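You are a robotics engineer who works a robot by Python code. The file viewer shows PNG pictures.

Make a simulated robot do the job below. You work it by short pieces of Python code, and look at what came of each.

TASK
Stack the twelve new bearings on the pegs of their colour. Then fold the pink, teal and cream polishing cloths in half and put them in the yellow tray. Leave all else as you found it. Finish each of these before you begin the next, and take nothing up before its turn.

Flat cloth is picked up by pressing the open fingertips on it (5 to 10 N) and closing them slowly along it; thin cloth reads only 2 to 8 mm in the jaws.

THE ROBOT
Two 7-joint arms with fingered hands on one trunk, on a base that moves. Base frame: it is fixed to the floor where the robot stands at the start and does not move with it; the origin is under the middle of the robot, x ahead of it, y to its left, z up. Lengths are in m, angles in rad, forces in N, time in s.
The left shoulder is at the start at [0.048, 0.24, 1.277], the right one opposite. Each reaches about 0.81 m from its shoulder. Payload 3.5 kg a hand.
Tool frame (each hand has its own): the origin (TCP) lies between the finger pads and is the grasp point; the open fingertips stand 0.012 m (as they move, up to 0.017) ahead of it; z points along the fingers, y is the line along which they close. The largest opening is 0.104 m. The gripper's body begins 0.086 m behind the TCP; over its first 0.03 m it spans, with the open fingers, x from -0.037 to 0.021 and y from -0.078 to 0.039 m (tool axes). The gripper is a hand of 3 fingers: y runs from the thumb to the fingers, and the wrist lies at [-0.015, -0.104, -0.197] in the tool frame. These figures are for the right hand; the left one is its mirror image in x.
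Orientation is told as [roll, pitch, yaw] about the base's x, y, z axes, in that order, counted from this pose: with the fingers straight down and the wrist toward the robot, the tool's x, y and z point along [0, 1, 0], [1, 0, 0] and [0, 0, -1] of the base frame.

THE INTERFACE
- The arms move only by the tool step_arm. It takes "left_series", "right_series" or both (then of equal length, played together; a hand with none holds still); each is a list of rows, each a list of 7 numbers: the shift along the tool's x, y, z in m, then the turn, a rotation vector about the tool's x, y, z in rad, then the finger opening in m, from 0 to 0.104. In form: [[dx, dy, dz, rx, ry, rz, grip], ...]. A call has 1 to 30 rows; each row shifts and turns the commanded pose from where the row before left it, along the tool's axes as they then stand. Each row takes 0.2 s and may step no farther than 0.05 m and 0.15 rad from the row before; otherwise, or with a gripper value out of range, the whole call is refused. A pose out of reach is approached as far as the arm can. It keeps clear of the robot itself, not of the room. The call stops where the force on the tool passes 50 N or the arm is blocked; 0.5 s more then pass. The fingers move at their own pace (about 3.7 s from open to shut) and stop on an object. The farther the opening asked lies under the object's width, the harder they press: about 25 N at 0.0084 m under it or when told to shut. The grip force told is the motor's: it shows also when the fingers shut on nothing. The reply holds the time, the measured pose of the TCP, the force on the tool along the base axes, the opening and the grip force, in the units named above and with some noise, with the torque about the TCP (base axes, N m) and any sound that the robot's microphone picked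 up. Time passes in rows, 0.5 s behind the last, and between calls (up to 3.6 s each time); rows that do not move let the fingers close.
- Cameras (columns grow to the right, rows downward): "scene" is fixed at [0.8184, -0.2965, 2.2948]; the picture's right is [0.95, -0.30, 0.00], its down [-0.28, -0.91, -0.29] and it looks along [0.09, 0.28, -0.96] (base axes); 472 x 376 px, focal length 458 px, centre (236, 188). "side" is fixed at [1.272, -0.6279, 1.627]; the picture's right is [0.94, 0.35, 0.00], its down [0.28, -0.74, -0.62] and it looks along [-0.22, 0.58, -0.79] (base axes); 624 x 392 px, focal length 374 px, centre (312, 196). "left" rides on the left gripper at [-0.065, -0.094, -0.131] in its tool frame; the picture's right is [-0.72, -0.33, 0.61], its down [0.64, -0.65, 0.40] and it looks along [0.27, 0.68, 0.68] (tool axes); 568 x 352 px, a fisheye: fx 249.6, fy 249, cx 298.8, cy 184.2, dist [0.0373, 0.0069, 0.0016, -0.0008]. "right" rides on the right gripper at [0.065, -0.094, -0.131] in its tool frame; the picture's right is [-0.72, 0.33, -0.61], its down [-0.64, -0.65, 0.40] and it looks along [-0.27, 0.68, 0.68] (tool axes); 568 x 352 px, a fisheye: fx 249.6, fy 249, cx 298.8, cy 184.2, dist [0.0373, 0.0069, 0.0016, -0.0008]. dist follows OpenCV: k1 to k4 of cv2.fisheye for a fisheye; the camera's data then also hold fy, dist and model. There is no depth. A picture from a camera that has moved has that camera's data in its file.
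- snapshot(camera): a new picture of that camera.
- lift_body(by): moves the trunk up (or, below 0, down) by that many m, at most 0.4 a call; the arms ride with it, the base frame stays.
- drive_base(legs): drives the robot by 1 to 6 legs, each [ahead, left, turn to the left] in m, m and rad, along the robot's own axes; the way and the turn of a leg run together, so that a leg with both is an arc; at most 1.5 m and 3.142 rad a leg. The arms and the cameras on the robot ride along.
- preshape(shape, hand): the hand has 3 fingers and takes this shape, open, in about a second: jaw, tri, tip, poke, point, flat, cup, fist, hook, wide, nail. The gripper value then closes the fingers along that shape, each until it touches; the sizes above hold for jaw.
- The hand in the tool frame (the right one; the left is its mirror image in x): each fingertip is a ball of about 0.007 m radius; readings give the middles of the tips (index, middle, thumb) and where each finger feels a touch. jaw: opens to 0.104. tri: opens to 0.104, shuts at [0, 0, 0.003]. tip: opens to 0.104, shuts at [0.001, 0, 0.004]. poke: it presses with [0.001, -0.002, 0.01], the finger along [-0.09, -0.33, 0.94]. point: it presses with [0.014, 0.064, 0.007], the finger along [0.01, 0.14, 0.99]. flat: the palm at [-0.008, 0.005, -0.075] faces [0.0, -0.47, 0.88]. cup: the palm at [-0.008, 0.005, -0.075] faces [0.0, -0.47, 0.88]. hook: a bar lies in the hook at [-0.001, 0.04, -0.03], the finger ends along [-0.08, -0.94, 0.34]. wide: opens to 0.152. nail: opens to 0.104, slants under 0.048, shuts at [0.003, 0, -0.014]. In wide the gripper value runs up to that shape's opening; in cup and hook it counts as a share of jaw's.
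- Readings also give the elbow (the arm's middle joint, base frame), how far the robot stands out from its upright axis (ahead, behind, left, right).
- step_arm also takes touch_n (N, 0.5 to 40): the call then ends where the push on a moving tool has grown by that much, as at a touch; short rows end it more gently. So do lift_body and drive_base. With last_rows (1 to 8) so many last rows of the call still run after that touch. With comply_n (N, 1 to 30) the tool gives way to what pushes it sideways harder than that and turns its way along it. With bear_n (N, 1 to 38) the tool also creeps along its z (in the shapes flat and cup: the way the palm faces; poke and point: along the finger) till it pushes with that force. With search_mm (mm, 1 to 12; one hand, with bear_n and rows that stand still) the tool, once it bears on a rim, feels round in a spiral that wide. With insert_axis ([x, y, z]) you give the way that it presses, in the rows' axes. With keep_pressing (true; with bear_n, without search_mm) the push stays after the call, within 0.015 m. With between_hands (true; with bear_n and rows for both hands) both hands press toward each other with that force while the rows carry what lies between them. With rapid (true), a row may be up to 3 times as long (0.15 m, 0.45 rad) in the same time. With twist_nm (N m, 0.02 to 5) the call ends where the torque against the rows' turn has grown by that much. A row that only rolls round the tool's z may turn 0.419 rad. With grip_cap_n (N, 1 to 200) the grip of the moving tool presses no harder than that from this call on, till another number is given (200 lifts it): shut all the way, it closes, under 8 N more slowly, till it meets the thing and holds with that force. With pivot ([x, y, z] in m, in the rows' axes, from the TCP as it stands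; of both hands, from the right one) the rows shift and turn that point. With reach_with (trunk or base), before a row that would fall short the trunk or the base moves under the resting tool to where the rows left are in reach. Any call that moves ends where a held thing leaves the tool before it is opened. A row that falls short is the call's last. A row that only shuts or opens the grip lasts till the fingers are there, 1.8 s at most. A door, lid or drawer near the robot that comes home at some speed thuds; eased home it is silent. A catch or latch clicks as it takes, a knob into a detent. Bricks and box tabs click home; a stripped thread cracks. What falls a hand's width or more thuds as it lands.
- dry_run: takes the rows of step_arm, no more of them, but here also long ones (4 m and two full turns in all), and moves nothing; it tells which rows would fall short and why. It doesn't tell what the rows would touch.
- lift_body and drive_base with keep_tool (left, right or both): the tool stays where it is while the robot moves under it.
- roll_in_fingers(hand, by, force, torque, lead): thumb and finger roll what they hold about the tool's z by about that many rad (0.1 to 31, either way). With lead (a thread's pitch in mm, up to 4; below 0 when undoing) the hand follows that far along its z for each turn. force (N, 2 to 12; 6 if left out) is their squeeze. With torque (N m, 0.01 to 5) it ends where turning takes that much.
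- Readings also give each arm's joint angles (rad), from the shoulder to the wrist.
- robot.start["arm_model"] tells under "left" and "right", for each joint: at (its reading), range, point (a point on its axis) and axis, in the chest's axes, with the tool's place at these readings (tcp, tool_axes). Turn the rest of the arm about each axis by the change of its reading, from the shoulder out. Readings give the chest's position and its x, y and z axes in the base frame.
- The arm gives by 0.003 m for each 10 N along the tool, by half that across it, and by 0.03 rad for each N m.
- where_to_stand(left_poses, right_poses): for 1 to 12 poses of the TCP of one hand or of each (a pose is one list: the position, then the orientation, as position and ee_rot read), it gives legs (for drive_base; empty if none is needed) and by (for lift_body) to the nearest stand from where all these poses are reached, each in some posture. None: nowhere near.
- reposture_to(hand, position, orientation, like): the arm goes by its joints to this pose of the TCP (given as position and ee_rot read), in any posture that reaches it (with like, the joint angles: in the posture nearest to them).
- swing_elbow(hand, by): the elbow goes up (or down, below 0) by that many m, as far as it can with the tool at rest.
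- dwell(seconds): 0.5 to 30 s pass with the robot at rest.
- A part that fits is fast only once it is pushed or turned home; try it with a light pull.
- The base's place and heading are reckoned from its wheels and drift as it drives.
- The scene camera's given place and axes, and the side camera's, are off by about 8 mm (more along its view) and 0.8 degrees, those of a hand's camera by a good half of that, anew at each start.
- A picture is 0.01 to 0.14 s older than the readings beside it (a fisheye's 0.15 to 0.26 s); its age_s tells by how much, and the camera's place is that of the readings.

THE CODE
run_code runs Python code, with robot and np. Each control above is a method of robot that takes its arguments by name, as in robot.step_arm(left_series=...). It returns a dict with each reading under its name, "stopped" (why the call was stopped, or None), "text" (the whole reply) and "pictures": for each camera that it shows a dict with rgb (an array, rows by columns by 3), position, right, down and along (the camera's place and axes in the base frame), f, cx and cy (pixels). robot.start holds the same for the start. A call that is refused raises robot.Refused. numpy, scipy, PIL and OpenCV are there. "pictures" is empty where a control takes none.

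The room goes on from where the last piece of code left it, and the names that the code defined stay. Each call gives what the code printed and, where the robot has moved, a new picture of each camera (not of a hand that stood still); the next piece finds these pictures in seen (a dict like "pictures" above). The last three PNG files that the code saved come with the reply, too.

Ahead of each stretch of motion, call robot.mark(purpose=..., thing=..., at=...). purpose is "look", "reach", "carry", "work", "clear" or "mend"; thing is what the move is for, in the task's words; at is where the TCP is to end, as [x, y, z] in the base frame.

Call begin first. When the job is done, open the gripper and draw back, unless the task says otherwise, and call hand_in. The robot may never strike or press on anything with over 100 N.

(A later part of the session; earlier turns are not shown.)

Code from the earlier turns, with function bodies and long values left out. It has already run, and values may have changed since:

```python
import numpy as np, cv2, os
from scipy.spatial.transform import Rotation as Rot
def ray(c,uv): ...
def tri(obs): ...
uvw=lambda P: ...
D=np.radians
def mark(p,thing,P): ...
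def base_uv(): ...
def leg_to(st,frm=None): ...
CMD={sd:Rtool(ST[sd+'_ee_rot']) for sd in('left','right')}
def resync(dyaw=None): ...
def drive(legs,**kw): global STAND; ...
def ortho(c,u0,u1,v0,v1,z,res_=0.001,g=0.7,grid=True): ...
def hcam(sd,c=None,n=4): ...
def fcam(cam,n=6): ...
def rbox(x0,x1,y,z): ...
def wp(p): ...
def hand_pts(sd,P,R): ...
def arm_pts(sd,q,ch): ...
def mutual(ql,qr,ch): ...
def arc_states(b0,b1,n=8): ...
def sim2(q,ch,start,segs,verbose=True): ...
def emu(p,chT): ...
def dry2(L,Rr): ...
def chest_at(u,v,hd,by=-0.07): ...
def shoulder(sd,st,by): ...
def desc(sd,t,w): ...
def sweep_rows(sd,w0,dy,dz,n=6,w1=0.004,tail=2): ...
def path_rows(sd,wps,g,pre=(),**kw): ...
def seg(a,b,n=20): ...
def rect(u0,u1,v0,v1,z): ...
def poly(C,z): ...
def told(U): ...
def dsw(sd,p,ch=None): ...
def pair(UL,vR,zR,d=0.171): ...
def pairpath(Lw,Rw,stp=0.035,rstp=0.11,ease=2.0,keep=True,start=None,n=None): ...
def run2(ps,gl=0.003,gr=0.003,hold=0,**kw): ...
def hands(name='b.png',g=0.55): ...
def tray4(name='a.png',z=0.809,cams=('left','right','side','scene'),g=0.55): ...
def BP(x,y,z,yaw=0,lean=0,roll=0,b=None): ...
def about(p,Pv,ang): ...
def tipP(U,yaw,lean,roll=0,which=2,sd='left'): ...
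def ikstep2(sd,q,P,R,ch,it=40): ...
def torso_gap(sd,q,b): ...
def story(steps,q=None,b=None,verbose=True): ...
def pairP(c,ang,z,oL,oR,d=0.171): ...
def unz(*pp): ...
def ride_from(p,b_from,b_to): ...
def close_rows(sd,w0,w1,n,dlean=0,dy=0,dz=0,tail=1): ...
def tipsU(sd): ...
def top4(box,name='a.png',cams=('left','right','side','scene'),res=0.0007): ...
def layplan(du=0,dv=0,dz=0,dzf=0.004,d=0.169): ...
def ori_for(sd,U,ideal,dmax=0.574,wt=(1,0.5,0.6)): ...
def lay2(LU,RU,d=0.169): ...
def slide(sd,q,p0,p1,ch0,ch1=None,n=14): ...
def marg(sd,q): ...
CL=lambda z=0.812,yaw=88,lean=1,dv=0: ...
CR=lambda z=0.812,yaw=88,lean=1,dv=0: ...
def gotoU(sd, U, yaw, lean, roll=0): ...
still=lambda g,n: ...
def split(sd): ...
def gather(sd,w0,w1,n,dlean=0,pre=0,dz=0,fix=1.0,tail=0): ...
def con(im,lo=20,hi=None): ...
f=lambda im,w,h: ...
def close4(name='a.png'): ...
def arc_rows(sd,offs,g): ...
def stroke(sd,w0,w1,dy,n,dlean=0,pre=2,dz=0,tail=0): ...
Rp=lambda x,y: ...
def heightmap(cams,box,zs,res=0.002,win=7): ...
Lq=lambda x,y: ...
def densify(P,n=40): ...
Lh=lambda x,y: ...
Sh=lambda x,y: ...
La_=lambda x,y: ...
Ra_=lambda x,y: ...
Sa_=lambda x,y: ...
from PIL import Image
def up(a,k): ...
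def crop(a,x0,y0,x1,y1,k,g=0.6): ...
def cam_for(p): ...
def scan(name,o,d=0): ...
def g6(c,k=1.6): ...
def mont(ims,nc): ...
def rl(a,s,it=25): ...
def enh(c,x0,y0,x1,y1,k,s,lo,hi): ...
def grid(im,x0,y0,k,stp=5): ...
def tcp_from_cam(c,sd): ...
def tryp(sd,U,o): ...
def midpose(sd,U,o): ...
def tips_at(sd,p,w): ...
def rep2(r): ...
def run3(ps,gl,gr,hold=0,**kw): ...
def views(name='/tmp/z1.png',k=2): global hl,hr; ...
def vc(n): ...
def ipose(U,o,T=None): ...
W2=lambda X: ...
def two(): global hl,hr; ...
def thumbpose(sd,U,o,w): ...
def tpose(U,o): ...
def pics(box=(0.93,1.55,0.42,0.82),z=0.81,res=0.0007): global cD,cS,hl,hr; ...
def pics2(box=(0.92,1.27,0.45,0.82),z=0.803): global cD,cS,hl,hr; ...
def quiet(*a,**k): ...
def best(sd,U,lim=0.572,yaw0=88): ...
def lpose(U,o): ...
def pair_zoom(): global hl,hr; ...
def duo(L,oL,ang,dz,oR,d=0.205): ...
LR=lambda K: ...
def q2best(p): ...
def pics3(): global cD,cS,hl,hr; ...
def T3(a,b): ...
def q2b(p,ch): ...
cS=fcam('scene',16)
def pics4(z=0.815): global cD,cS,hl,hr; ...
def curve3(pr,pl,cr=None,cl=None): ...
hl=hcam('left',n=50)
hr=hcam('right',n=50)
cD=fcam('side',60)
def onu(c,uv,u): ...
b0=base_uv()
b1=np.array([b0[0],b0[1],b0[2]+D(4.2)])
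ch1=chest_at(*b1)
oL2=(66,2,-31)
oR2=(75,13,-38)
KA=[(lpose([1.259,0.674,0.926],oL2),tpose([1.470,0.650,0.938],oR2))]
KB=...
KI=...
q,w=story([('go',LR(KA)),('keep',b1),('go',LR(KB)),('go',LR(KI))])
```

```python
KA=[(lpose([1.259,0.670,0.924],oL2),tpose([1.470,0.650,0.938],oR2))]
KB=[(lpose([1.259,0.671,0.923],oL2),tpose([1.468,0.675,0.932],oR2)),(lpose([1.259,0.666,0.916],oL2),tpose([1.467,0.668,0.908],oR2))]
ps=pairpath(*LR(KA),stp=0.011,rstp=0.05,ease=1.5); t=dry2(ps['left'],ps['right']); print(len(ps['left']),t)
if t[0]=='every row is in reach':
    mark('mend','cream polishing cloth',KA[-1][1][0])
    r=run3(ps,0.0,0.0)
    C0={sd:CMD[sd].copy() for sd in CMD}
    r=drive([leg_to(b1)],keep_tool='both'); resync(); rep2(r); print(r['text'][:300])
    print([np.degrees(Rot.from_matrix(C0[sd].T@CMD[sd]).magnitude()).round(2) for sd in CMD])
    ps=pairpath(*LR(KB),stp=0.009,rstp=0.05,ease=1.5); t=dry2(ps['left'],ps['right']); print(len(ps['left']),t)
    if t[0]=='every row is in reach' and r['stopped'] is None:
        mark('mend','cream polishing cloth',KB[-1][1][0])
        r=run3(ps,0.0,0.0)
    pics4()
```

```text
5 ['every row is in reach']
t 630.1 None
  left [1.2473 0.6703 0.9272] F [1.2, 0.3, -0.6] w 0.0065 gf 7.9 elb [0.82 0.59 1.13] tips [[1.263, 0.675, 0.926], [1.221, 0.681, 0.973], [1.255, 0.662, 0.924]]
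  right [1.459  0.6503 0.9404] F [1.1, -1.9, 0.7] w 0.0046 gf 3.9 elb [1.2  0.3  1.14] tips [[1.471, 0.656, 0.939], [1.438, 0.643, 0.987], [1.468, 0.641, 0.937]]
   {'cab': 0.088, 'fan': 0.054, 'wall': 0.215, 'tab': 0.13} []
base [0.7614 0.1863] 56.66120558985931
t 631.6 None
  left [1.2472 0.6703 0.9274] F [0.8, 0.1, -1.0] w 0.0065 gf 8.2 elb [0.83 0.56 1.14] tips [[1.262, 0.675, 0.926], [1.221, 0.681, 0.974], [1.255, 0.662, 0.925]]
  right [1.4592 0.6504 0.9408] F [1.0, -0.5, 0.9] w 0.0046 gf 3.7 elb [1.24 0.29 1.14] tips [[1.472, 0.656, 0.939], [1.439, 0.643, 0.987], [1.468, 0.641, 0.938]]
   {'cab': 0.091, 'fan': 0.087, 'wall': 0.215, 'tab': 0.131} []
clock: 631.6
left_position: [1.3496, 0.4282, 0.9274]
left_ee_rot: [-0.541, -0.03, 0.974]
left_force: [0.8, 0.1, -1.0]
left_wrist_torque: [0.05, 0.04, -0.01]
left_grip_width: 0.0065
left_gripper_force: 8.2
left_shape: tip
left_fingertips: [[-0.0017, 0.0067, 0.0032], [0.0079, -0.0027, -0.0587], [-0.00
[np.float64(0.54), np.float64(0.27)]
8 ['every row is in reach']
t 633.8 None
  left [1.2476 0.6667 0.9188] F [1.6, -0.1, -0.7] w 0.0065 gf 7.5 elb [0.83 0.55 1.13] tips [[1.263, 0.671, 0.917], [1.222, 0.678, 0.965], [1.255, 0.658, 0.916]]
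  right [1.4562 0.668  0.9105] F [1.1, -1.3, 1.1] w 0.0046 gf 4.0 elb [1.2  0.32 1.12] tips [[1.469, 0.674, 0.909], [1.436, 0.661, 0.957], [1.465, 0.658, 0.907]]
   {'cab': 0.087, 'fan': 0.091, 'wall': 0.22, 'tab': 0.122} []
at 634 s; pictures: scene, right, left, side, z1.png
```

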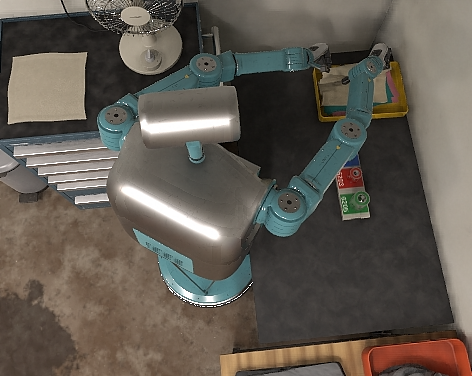

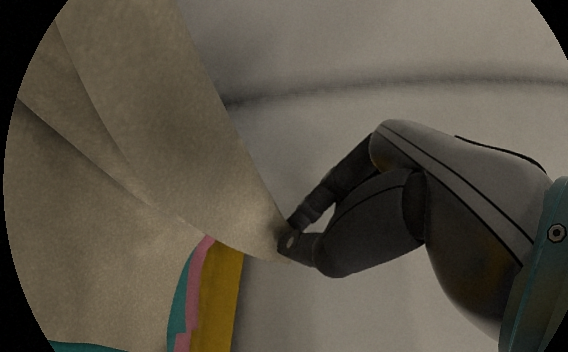

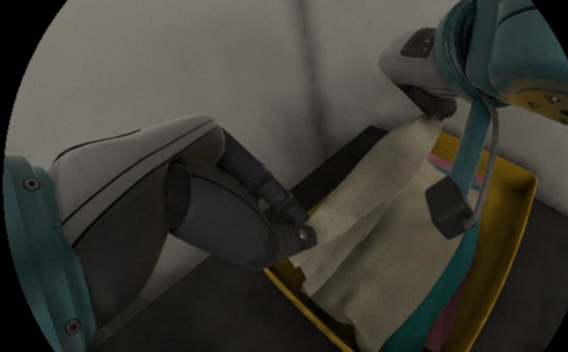

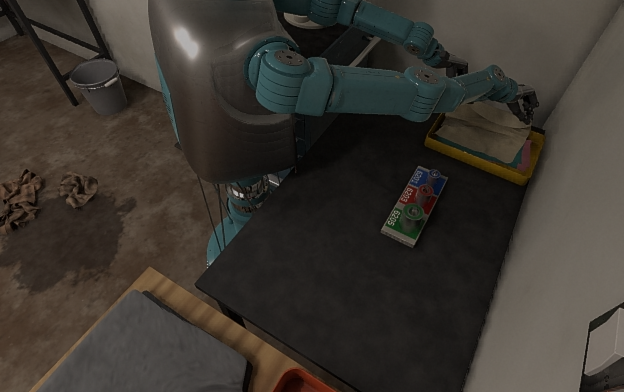

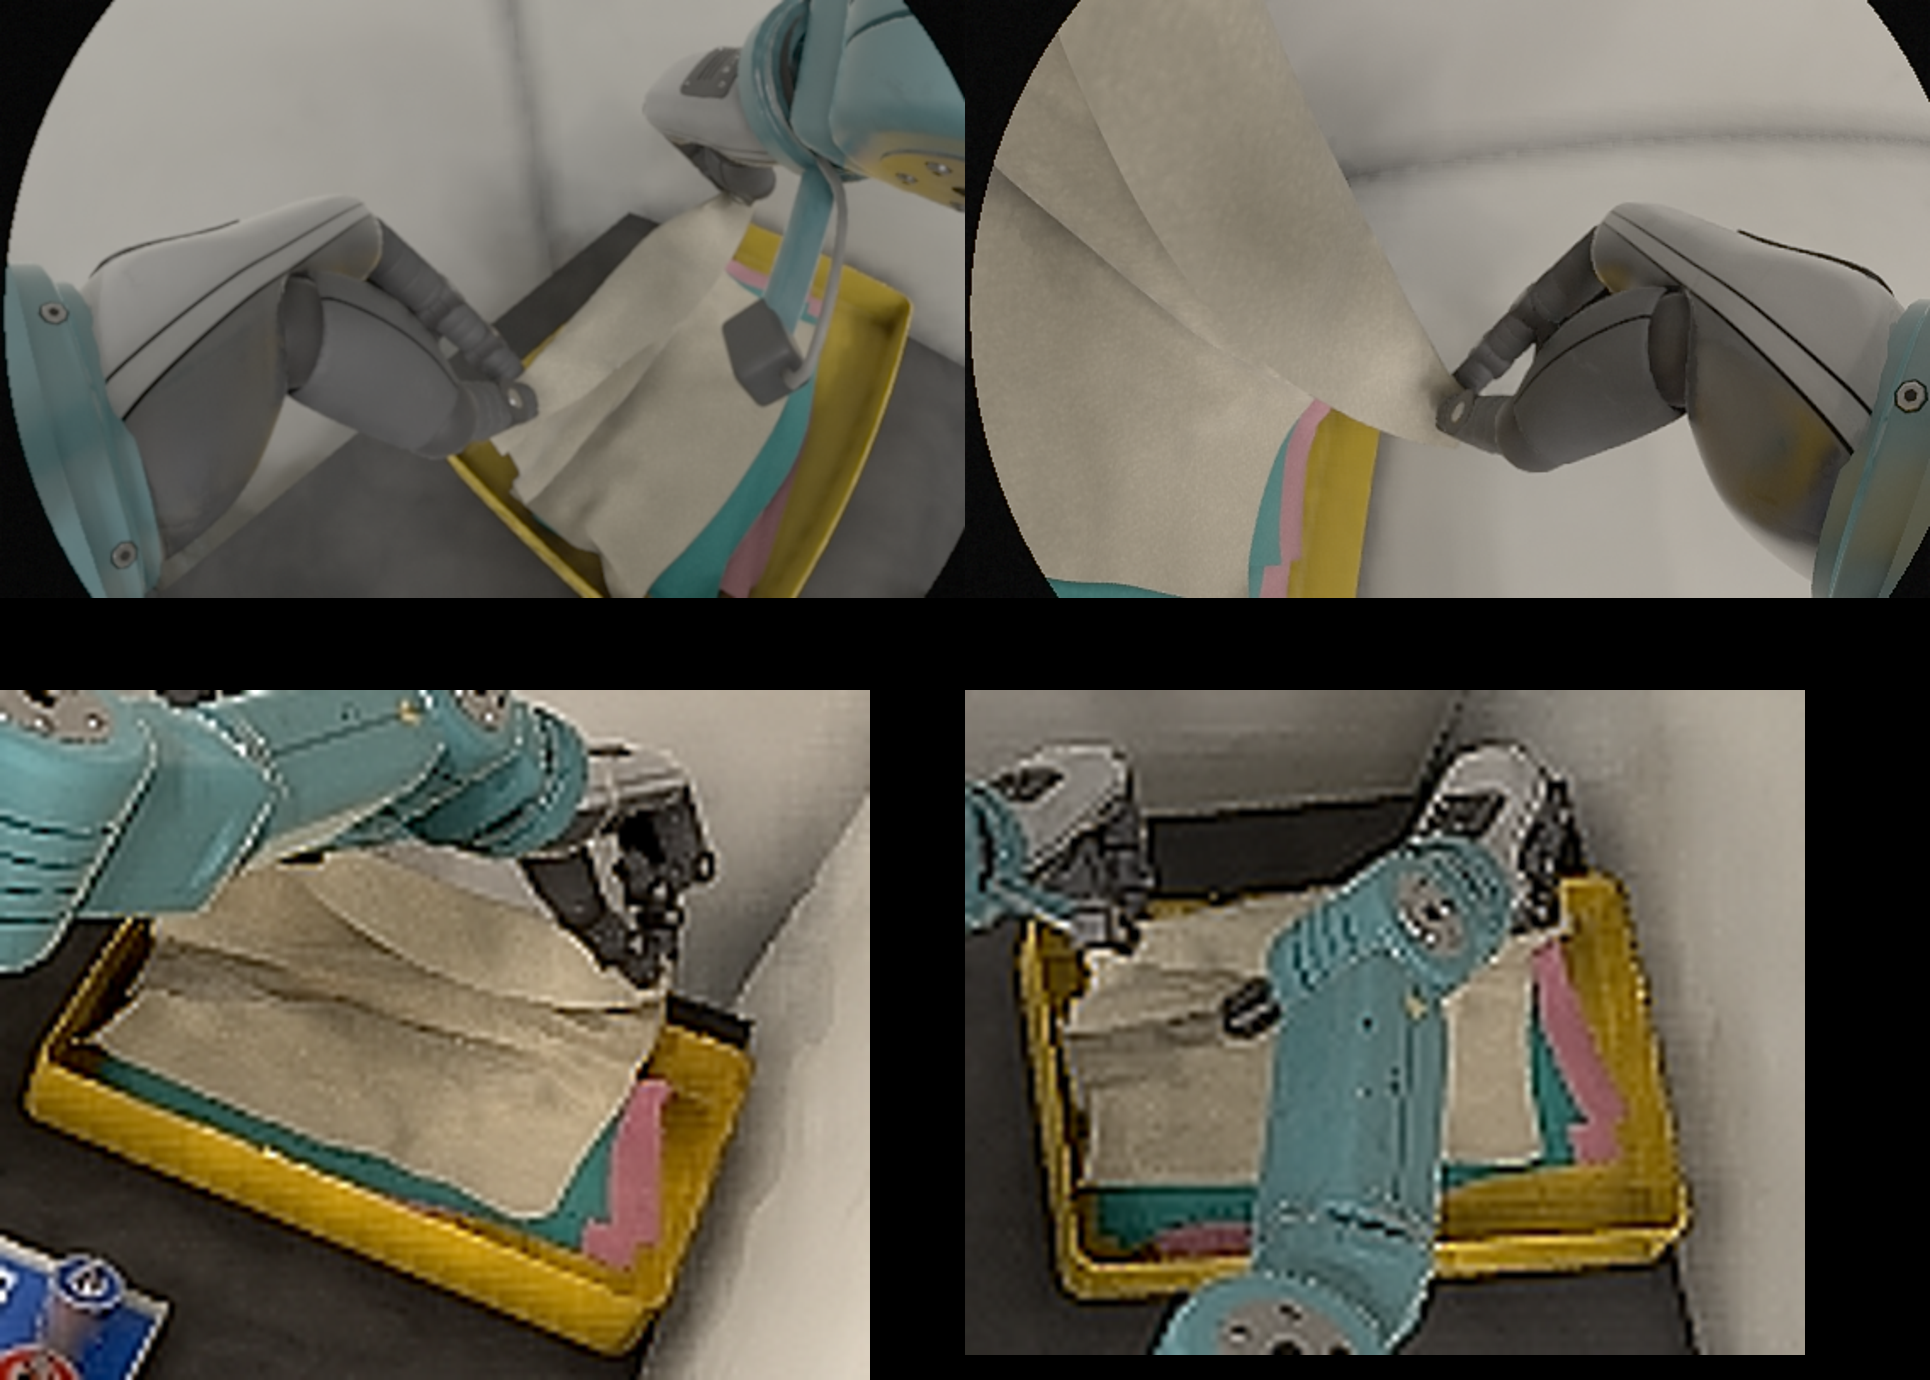

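```python
hl=hcam('left',n=60); hr=hcam('right',n=50); cD=fcam('side',60); cS=fcam('scene',30)
mont([grid(enh(hl,265,215,395,344,7,1.0,3,110),265,215,7,10),grid(enh(cD,425,100,485,145,15,0.6,5,120),425,100,15,10),grid(enh(cS,308,55,368,115,14,0.6,5,230),308,55,14,10),grid(enh(cD,490,110,545,165,15,0.6,5,120),490,110,15,10)],2).save('/tmp/z1.png')
Image.fromarray(np.concatenate([ortho(c_,1.21,1.55,0.52,0.74,0.82,res_=0.00045,g=0.55) for c_ in(hl,hr,cS,cD)],1)).save('/tmp/z2.png')
print(uvw(hr['position']),uvw(hl['position']))
```

```text
[1.3147 0.6025 0.9498] [1.209  0.582  1.0543]
at 634 s; pictures: z1.png, z2.png
```

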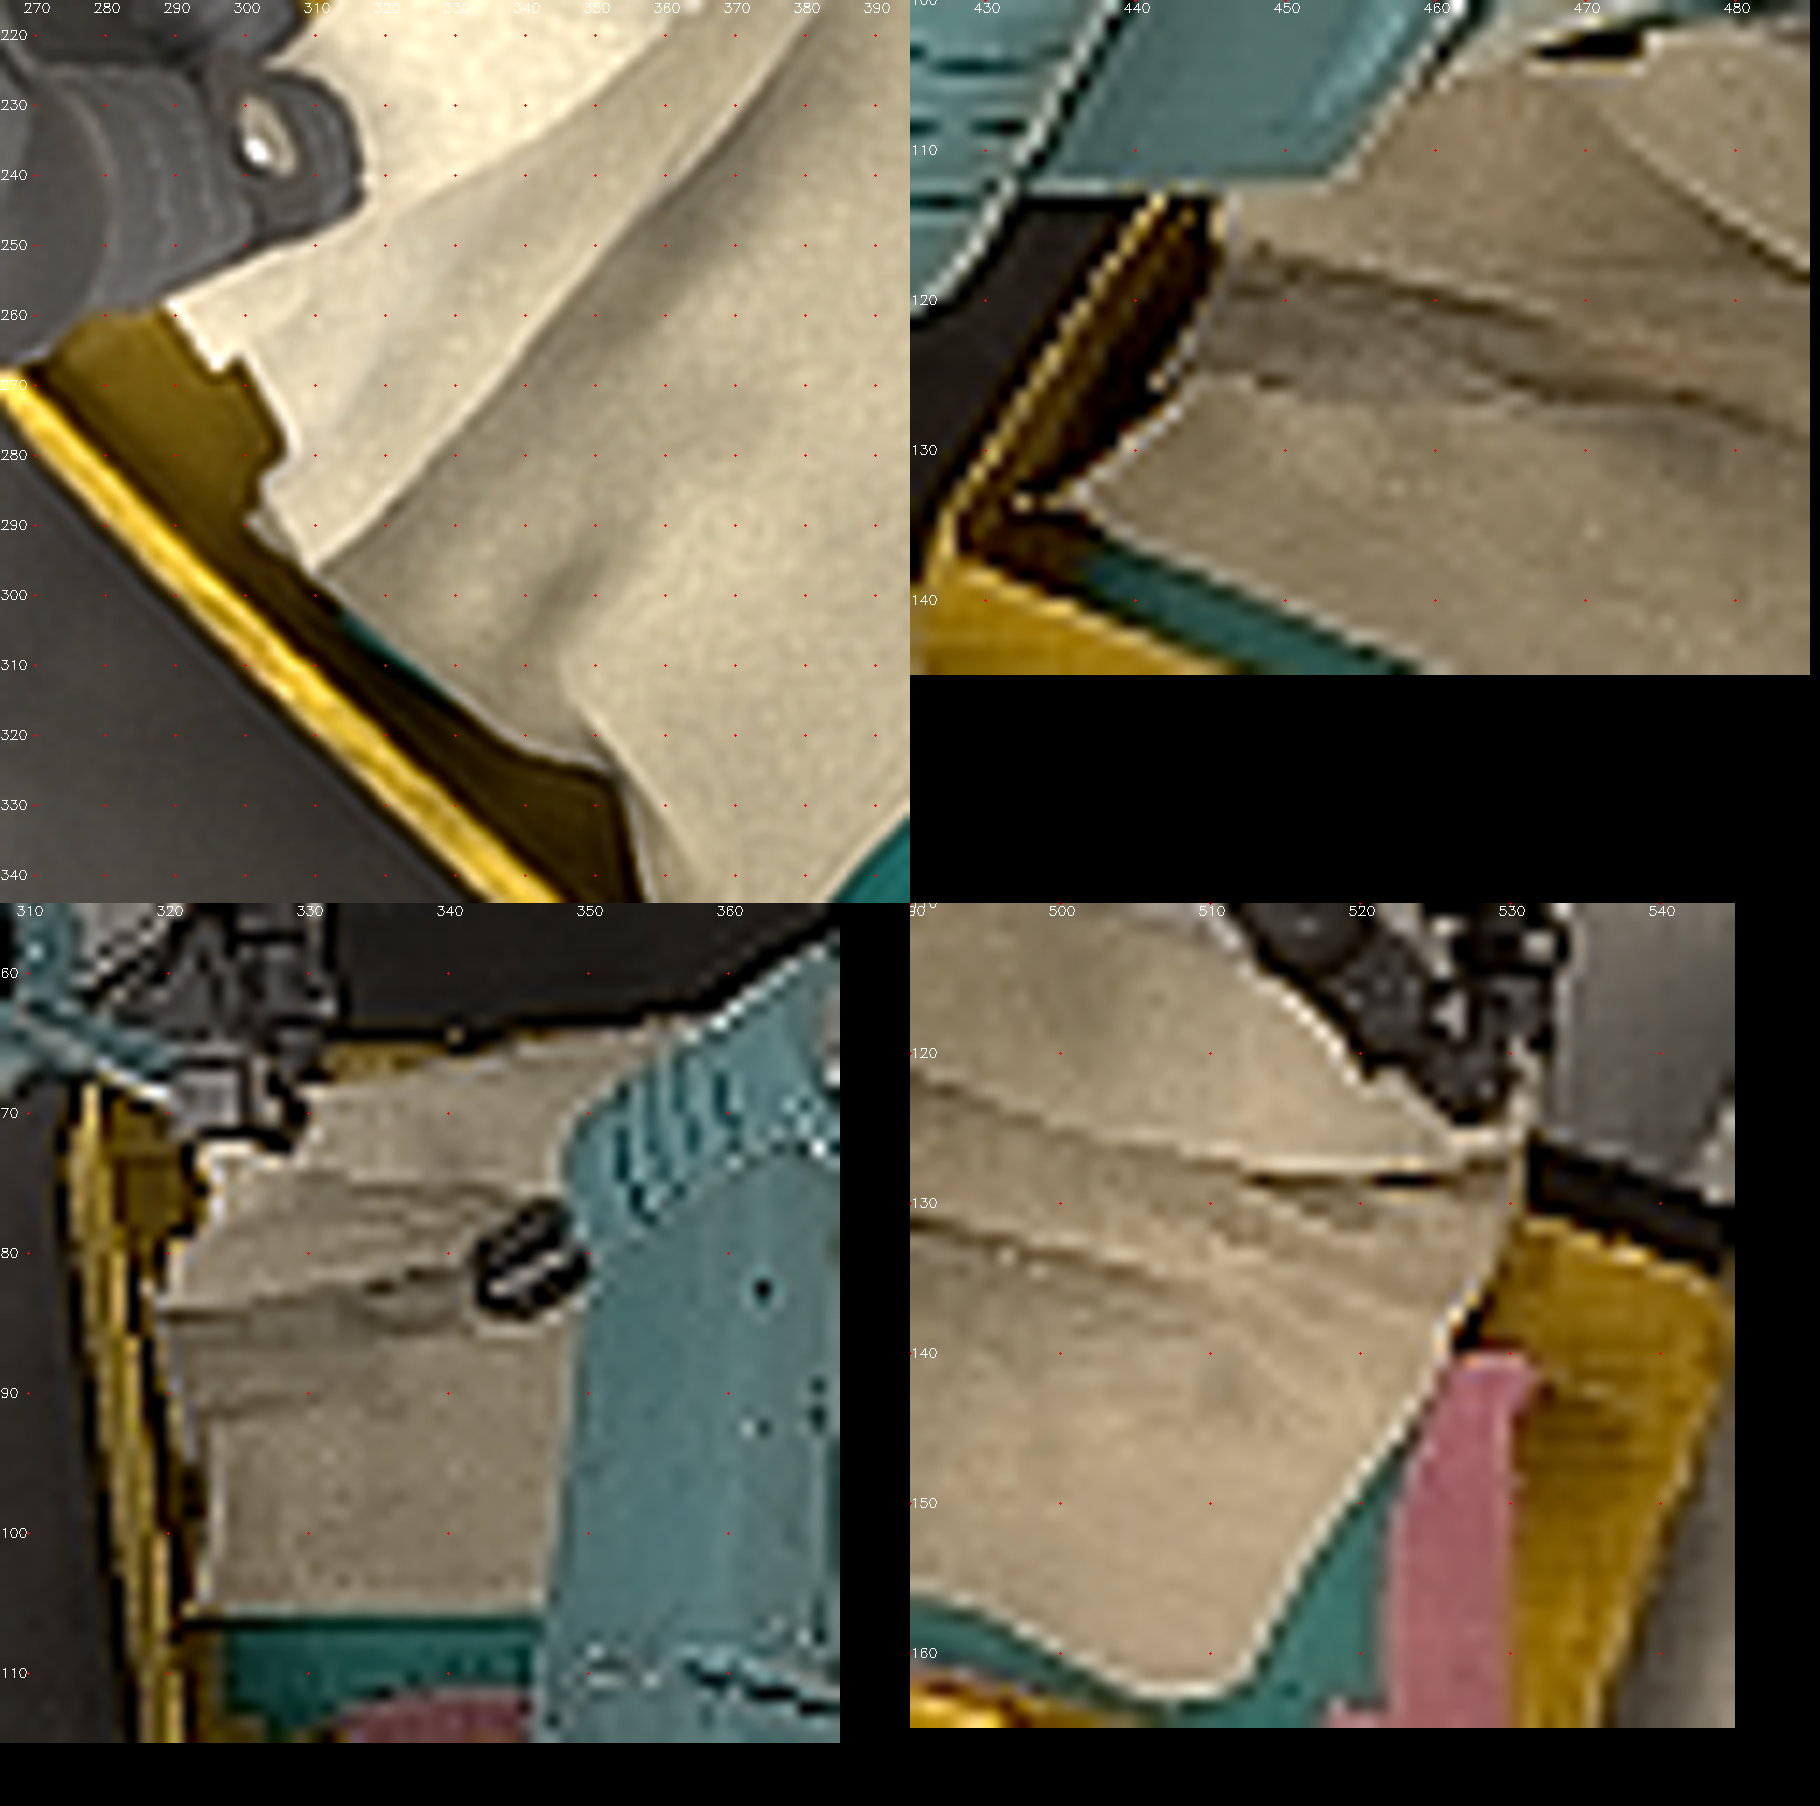

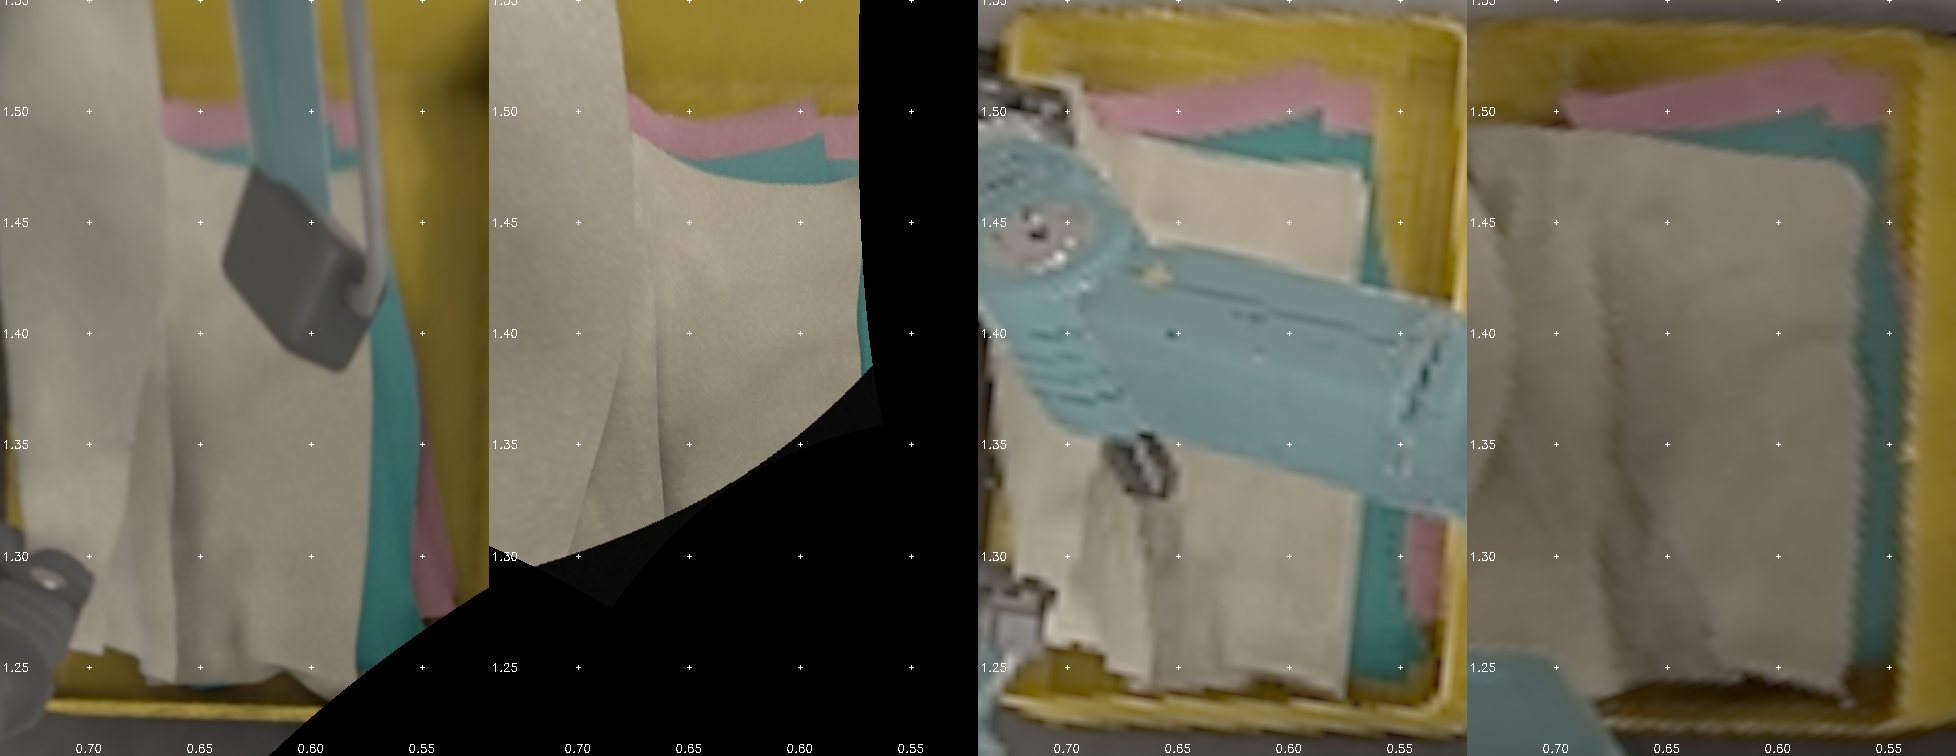

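```python
mont([grid(enh(hr,20,8,310,275,4,0.6,30,120),20,8,4,20),grid(enh(hl,290,100,460,267,6,1.0,30,120),290,100,6,20)],2).save('/tmp/z1.png')
pl=[(470.5,106.5),(474,110),(478,114),(484,118),(490,121.5),(500,125.5),(512,128),(522,128.5),(530,127)]
C=curve3([(57,20),(70,55),(88,103),(110,145),(135,175),(165,205),(200,232),(240,252)],pl,hr,cD)
```

```text
(57, 20) [1.31  0.64  0.903] 0.0002 [472. 108.]
(70, 55) [1.317 0.641 0.898] 0.0002 [474. 110.]
(88, 103) [1.33  0.642 0.89 ] 0.0001 [477. 113.]
(110, 145) [1.344 0.64  0.886] 0.0 [481. 116.]
(135, 175) [1.36  0.643 0.88 ] 0.0001 [486. 119.]
(165, 205) [1.383 0.643 0.876] 0.0001 [493. 123.]
(200, 232) [1.411 0.644 0.875] 0.0001 [503. 126.]
(240, 252) [1.445 0.646 0.882] 0.0001 [516. 128.]
at 634 s; pictures: none, as the robot has not moved
```

```python
KI=[(lpose([1.258,0.632,0.893],(66,1,-31)),tpose([1.469,0.636,0.888],(78,9,-37))),(lpose([1.257,0.598,0.872],(64,0,-31)),tpose([1.472,0.604,0.868],(82,4,-35)))]
KJ=[(lpose([1.257,0.61,0.838],(63,0,-31)),tpose([1.473,0.618,0.838],(82,4,-36)))]
q,w=story([('go',LR(KI)),('go',LR(KJ))]); print(['%.3f %.3f'%(dsw('left',k[0]),dsw('right',k[1])) for k in KI+KJ])
ps=pairpath(*LR(KI),stp=0.010,rstp=0.05,ease=2); t=dry2(ps['left']+LR(KJ)[0],ps['right']+LR(KJ)[1]); print(len(ps['left']),t)
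if t[0]=='every row is in reach' and w>0.035:
    mark('mend','cream polishing cloth',KI[-1][1][0])
    r=run3(ps,0.0,0.0); pics4()
```

```text
go cab/fan/wall/mutual/torso [0.064 0.091 0.07  0.044 0.087] err 0.0002 
   L [1.25 0.6  0.88] elb [0.83 0.54 1.11] [ 1.36 -0.24 -1.67  0.76  0.7  -0.71  1.73] 
   R [1.46 0.6  0.87] elb [1.25 0.26 1.12] [ 1.4   0.53 -1.62  0.83  0.71 -0.54  0.24]
go cab/fan/wall/mutual/torso [0.049 0.092 0.069 0.07  0.069] err 0.0001 
   L [1.25 0.61 0.84] elb [0.84 0.52 1.09] [ 1.29 -0.32 -1.67  0.52  0.77 -0.56  1.57] 
   R [1.46 0.62 0.84] elb [1.22 0.29 1.1 ] [ 1.35  0.37 -1.63  0.54  0.77 -0.42  0.15]
['0.563 0.561', '0.558 0.553', '0.574 0.573']
11 ['every row is in reach']
t 636.6 None
  left [1.2453 0.5993 0.8752] F [1.6, -0.1, -0.7] w 0.0065 gf 7.7 elb [0.82 0.55 1.1 ] tips [[1.261, 0.604, 0.873], [1.22, 0.613, 0.921], [1.253, 0.591, 0.873]]
  right [1.4621 0.6045 0.8707] F [1.1, -1.3, 1.1] w 0.0046 gf 3.8 elb [1.25 0.26 1.12] tips [[1.473, 0.61, 0.868], [1.446, 0.6, 0.92], [1.472, 0.595, 0.869]]
   {'cab': 0.057, 'fan': 0.084, 'wall': 0.27, 'tab': 0.081} []
at 637 s; pictures: scene, right, left, side, z1.png
```

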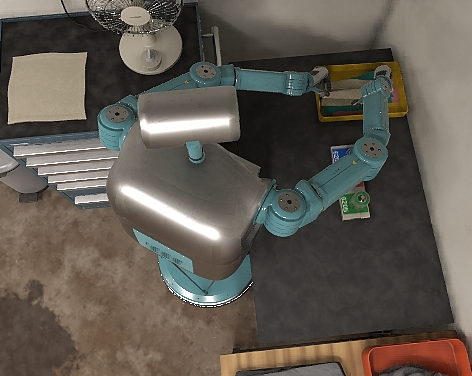

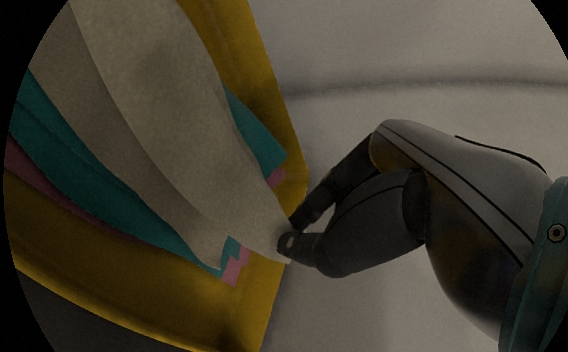

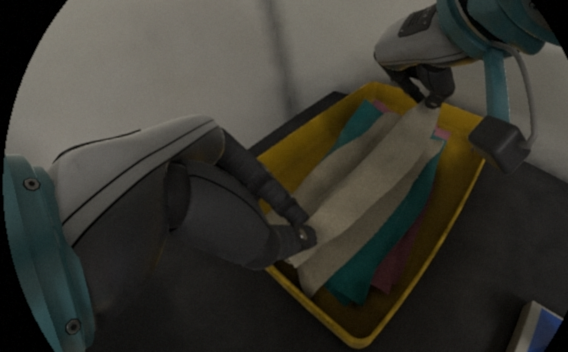

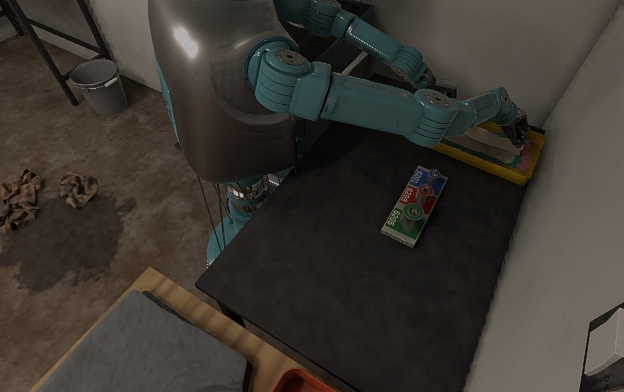

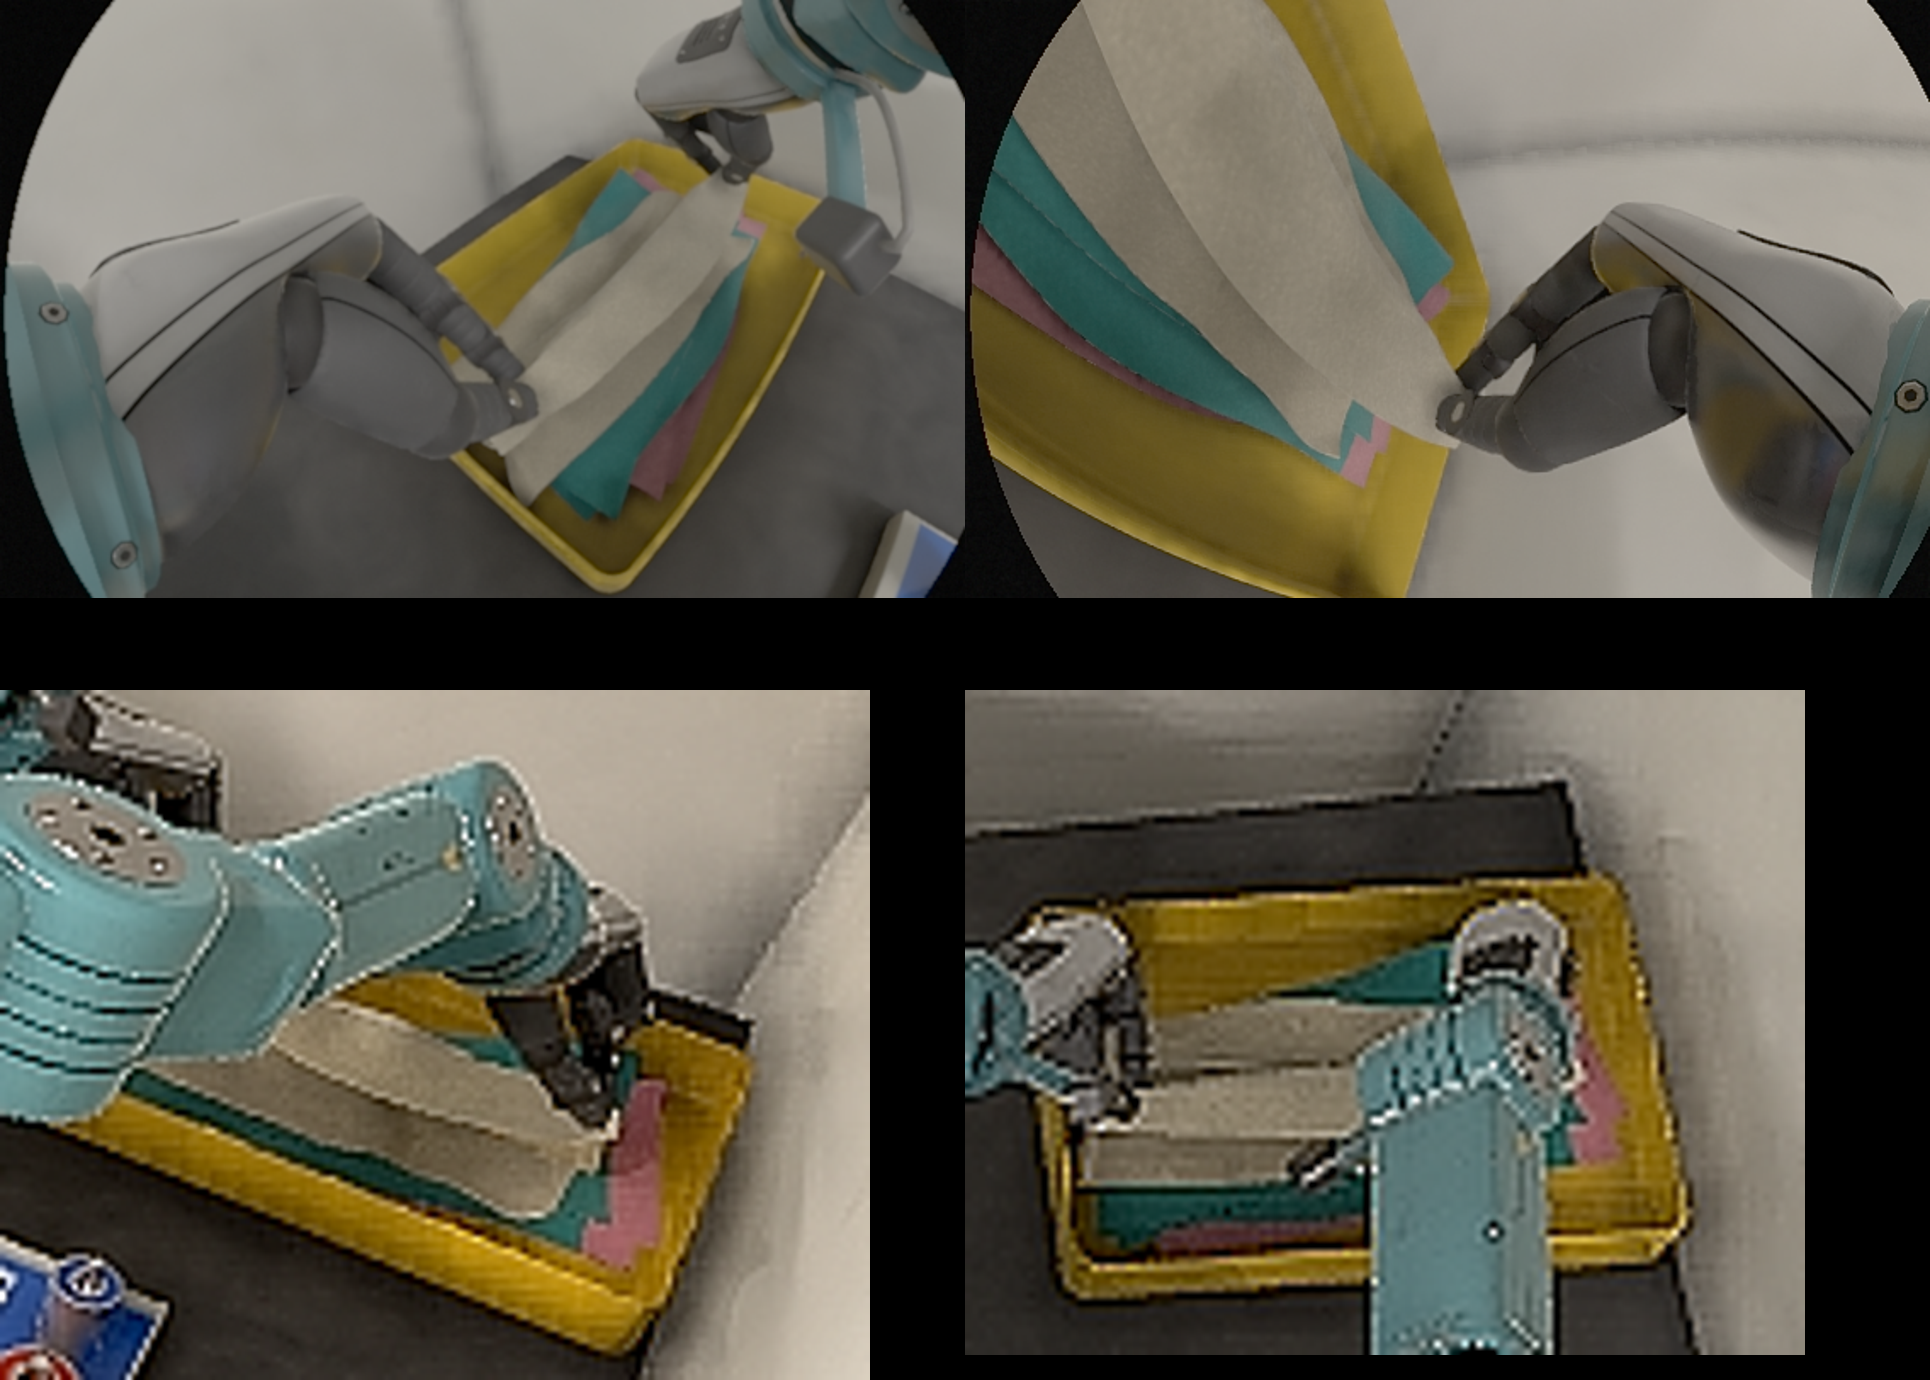

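```python
hl=hcam('left',n=60); hr=hcam('right',n=50); cD=fcam('side',60); cS=fcam('scene',30)
mont([grid(enh(hr,20,8,310,295,3,0.6,10,120),20,8,3,20),grid(enh(hl,250,80,460,310,4,1.0,10,120),250,80,4,20),grid(enh(cD,455,115,535,170,11,0.6,5,120),455,115,11,10)],2).save('/tmp/z1.png')
Image.fromarray(np.concatenate([ortho(c_,1.21,1.55,0.52,0.74,0.822,res_=0.00045,g=0.55) for c_ in(hl,hr,cS,cD)],1)).save('/tmp/z2.png')
```

```text
at 637 s; pictures: z1.png, z2.png
```

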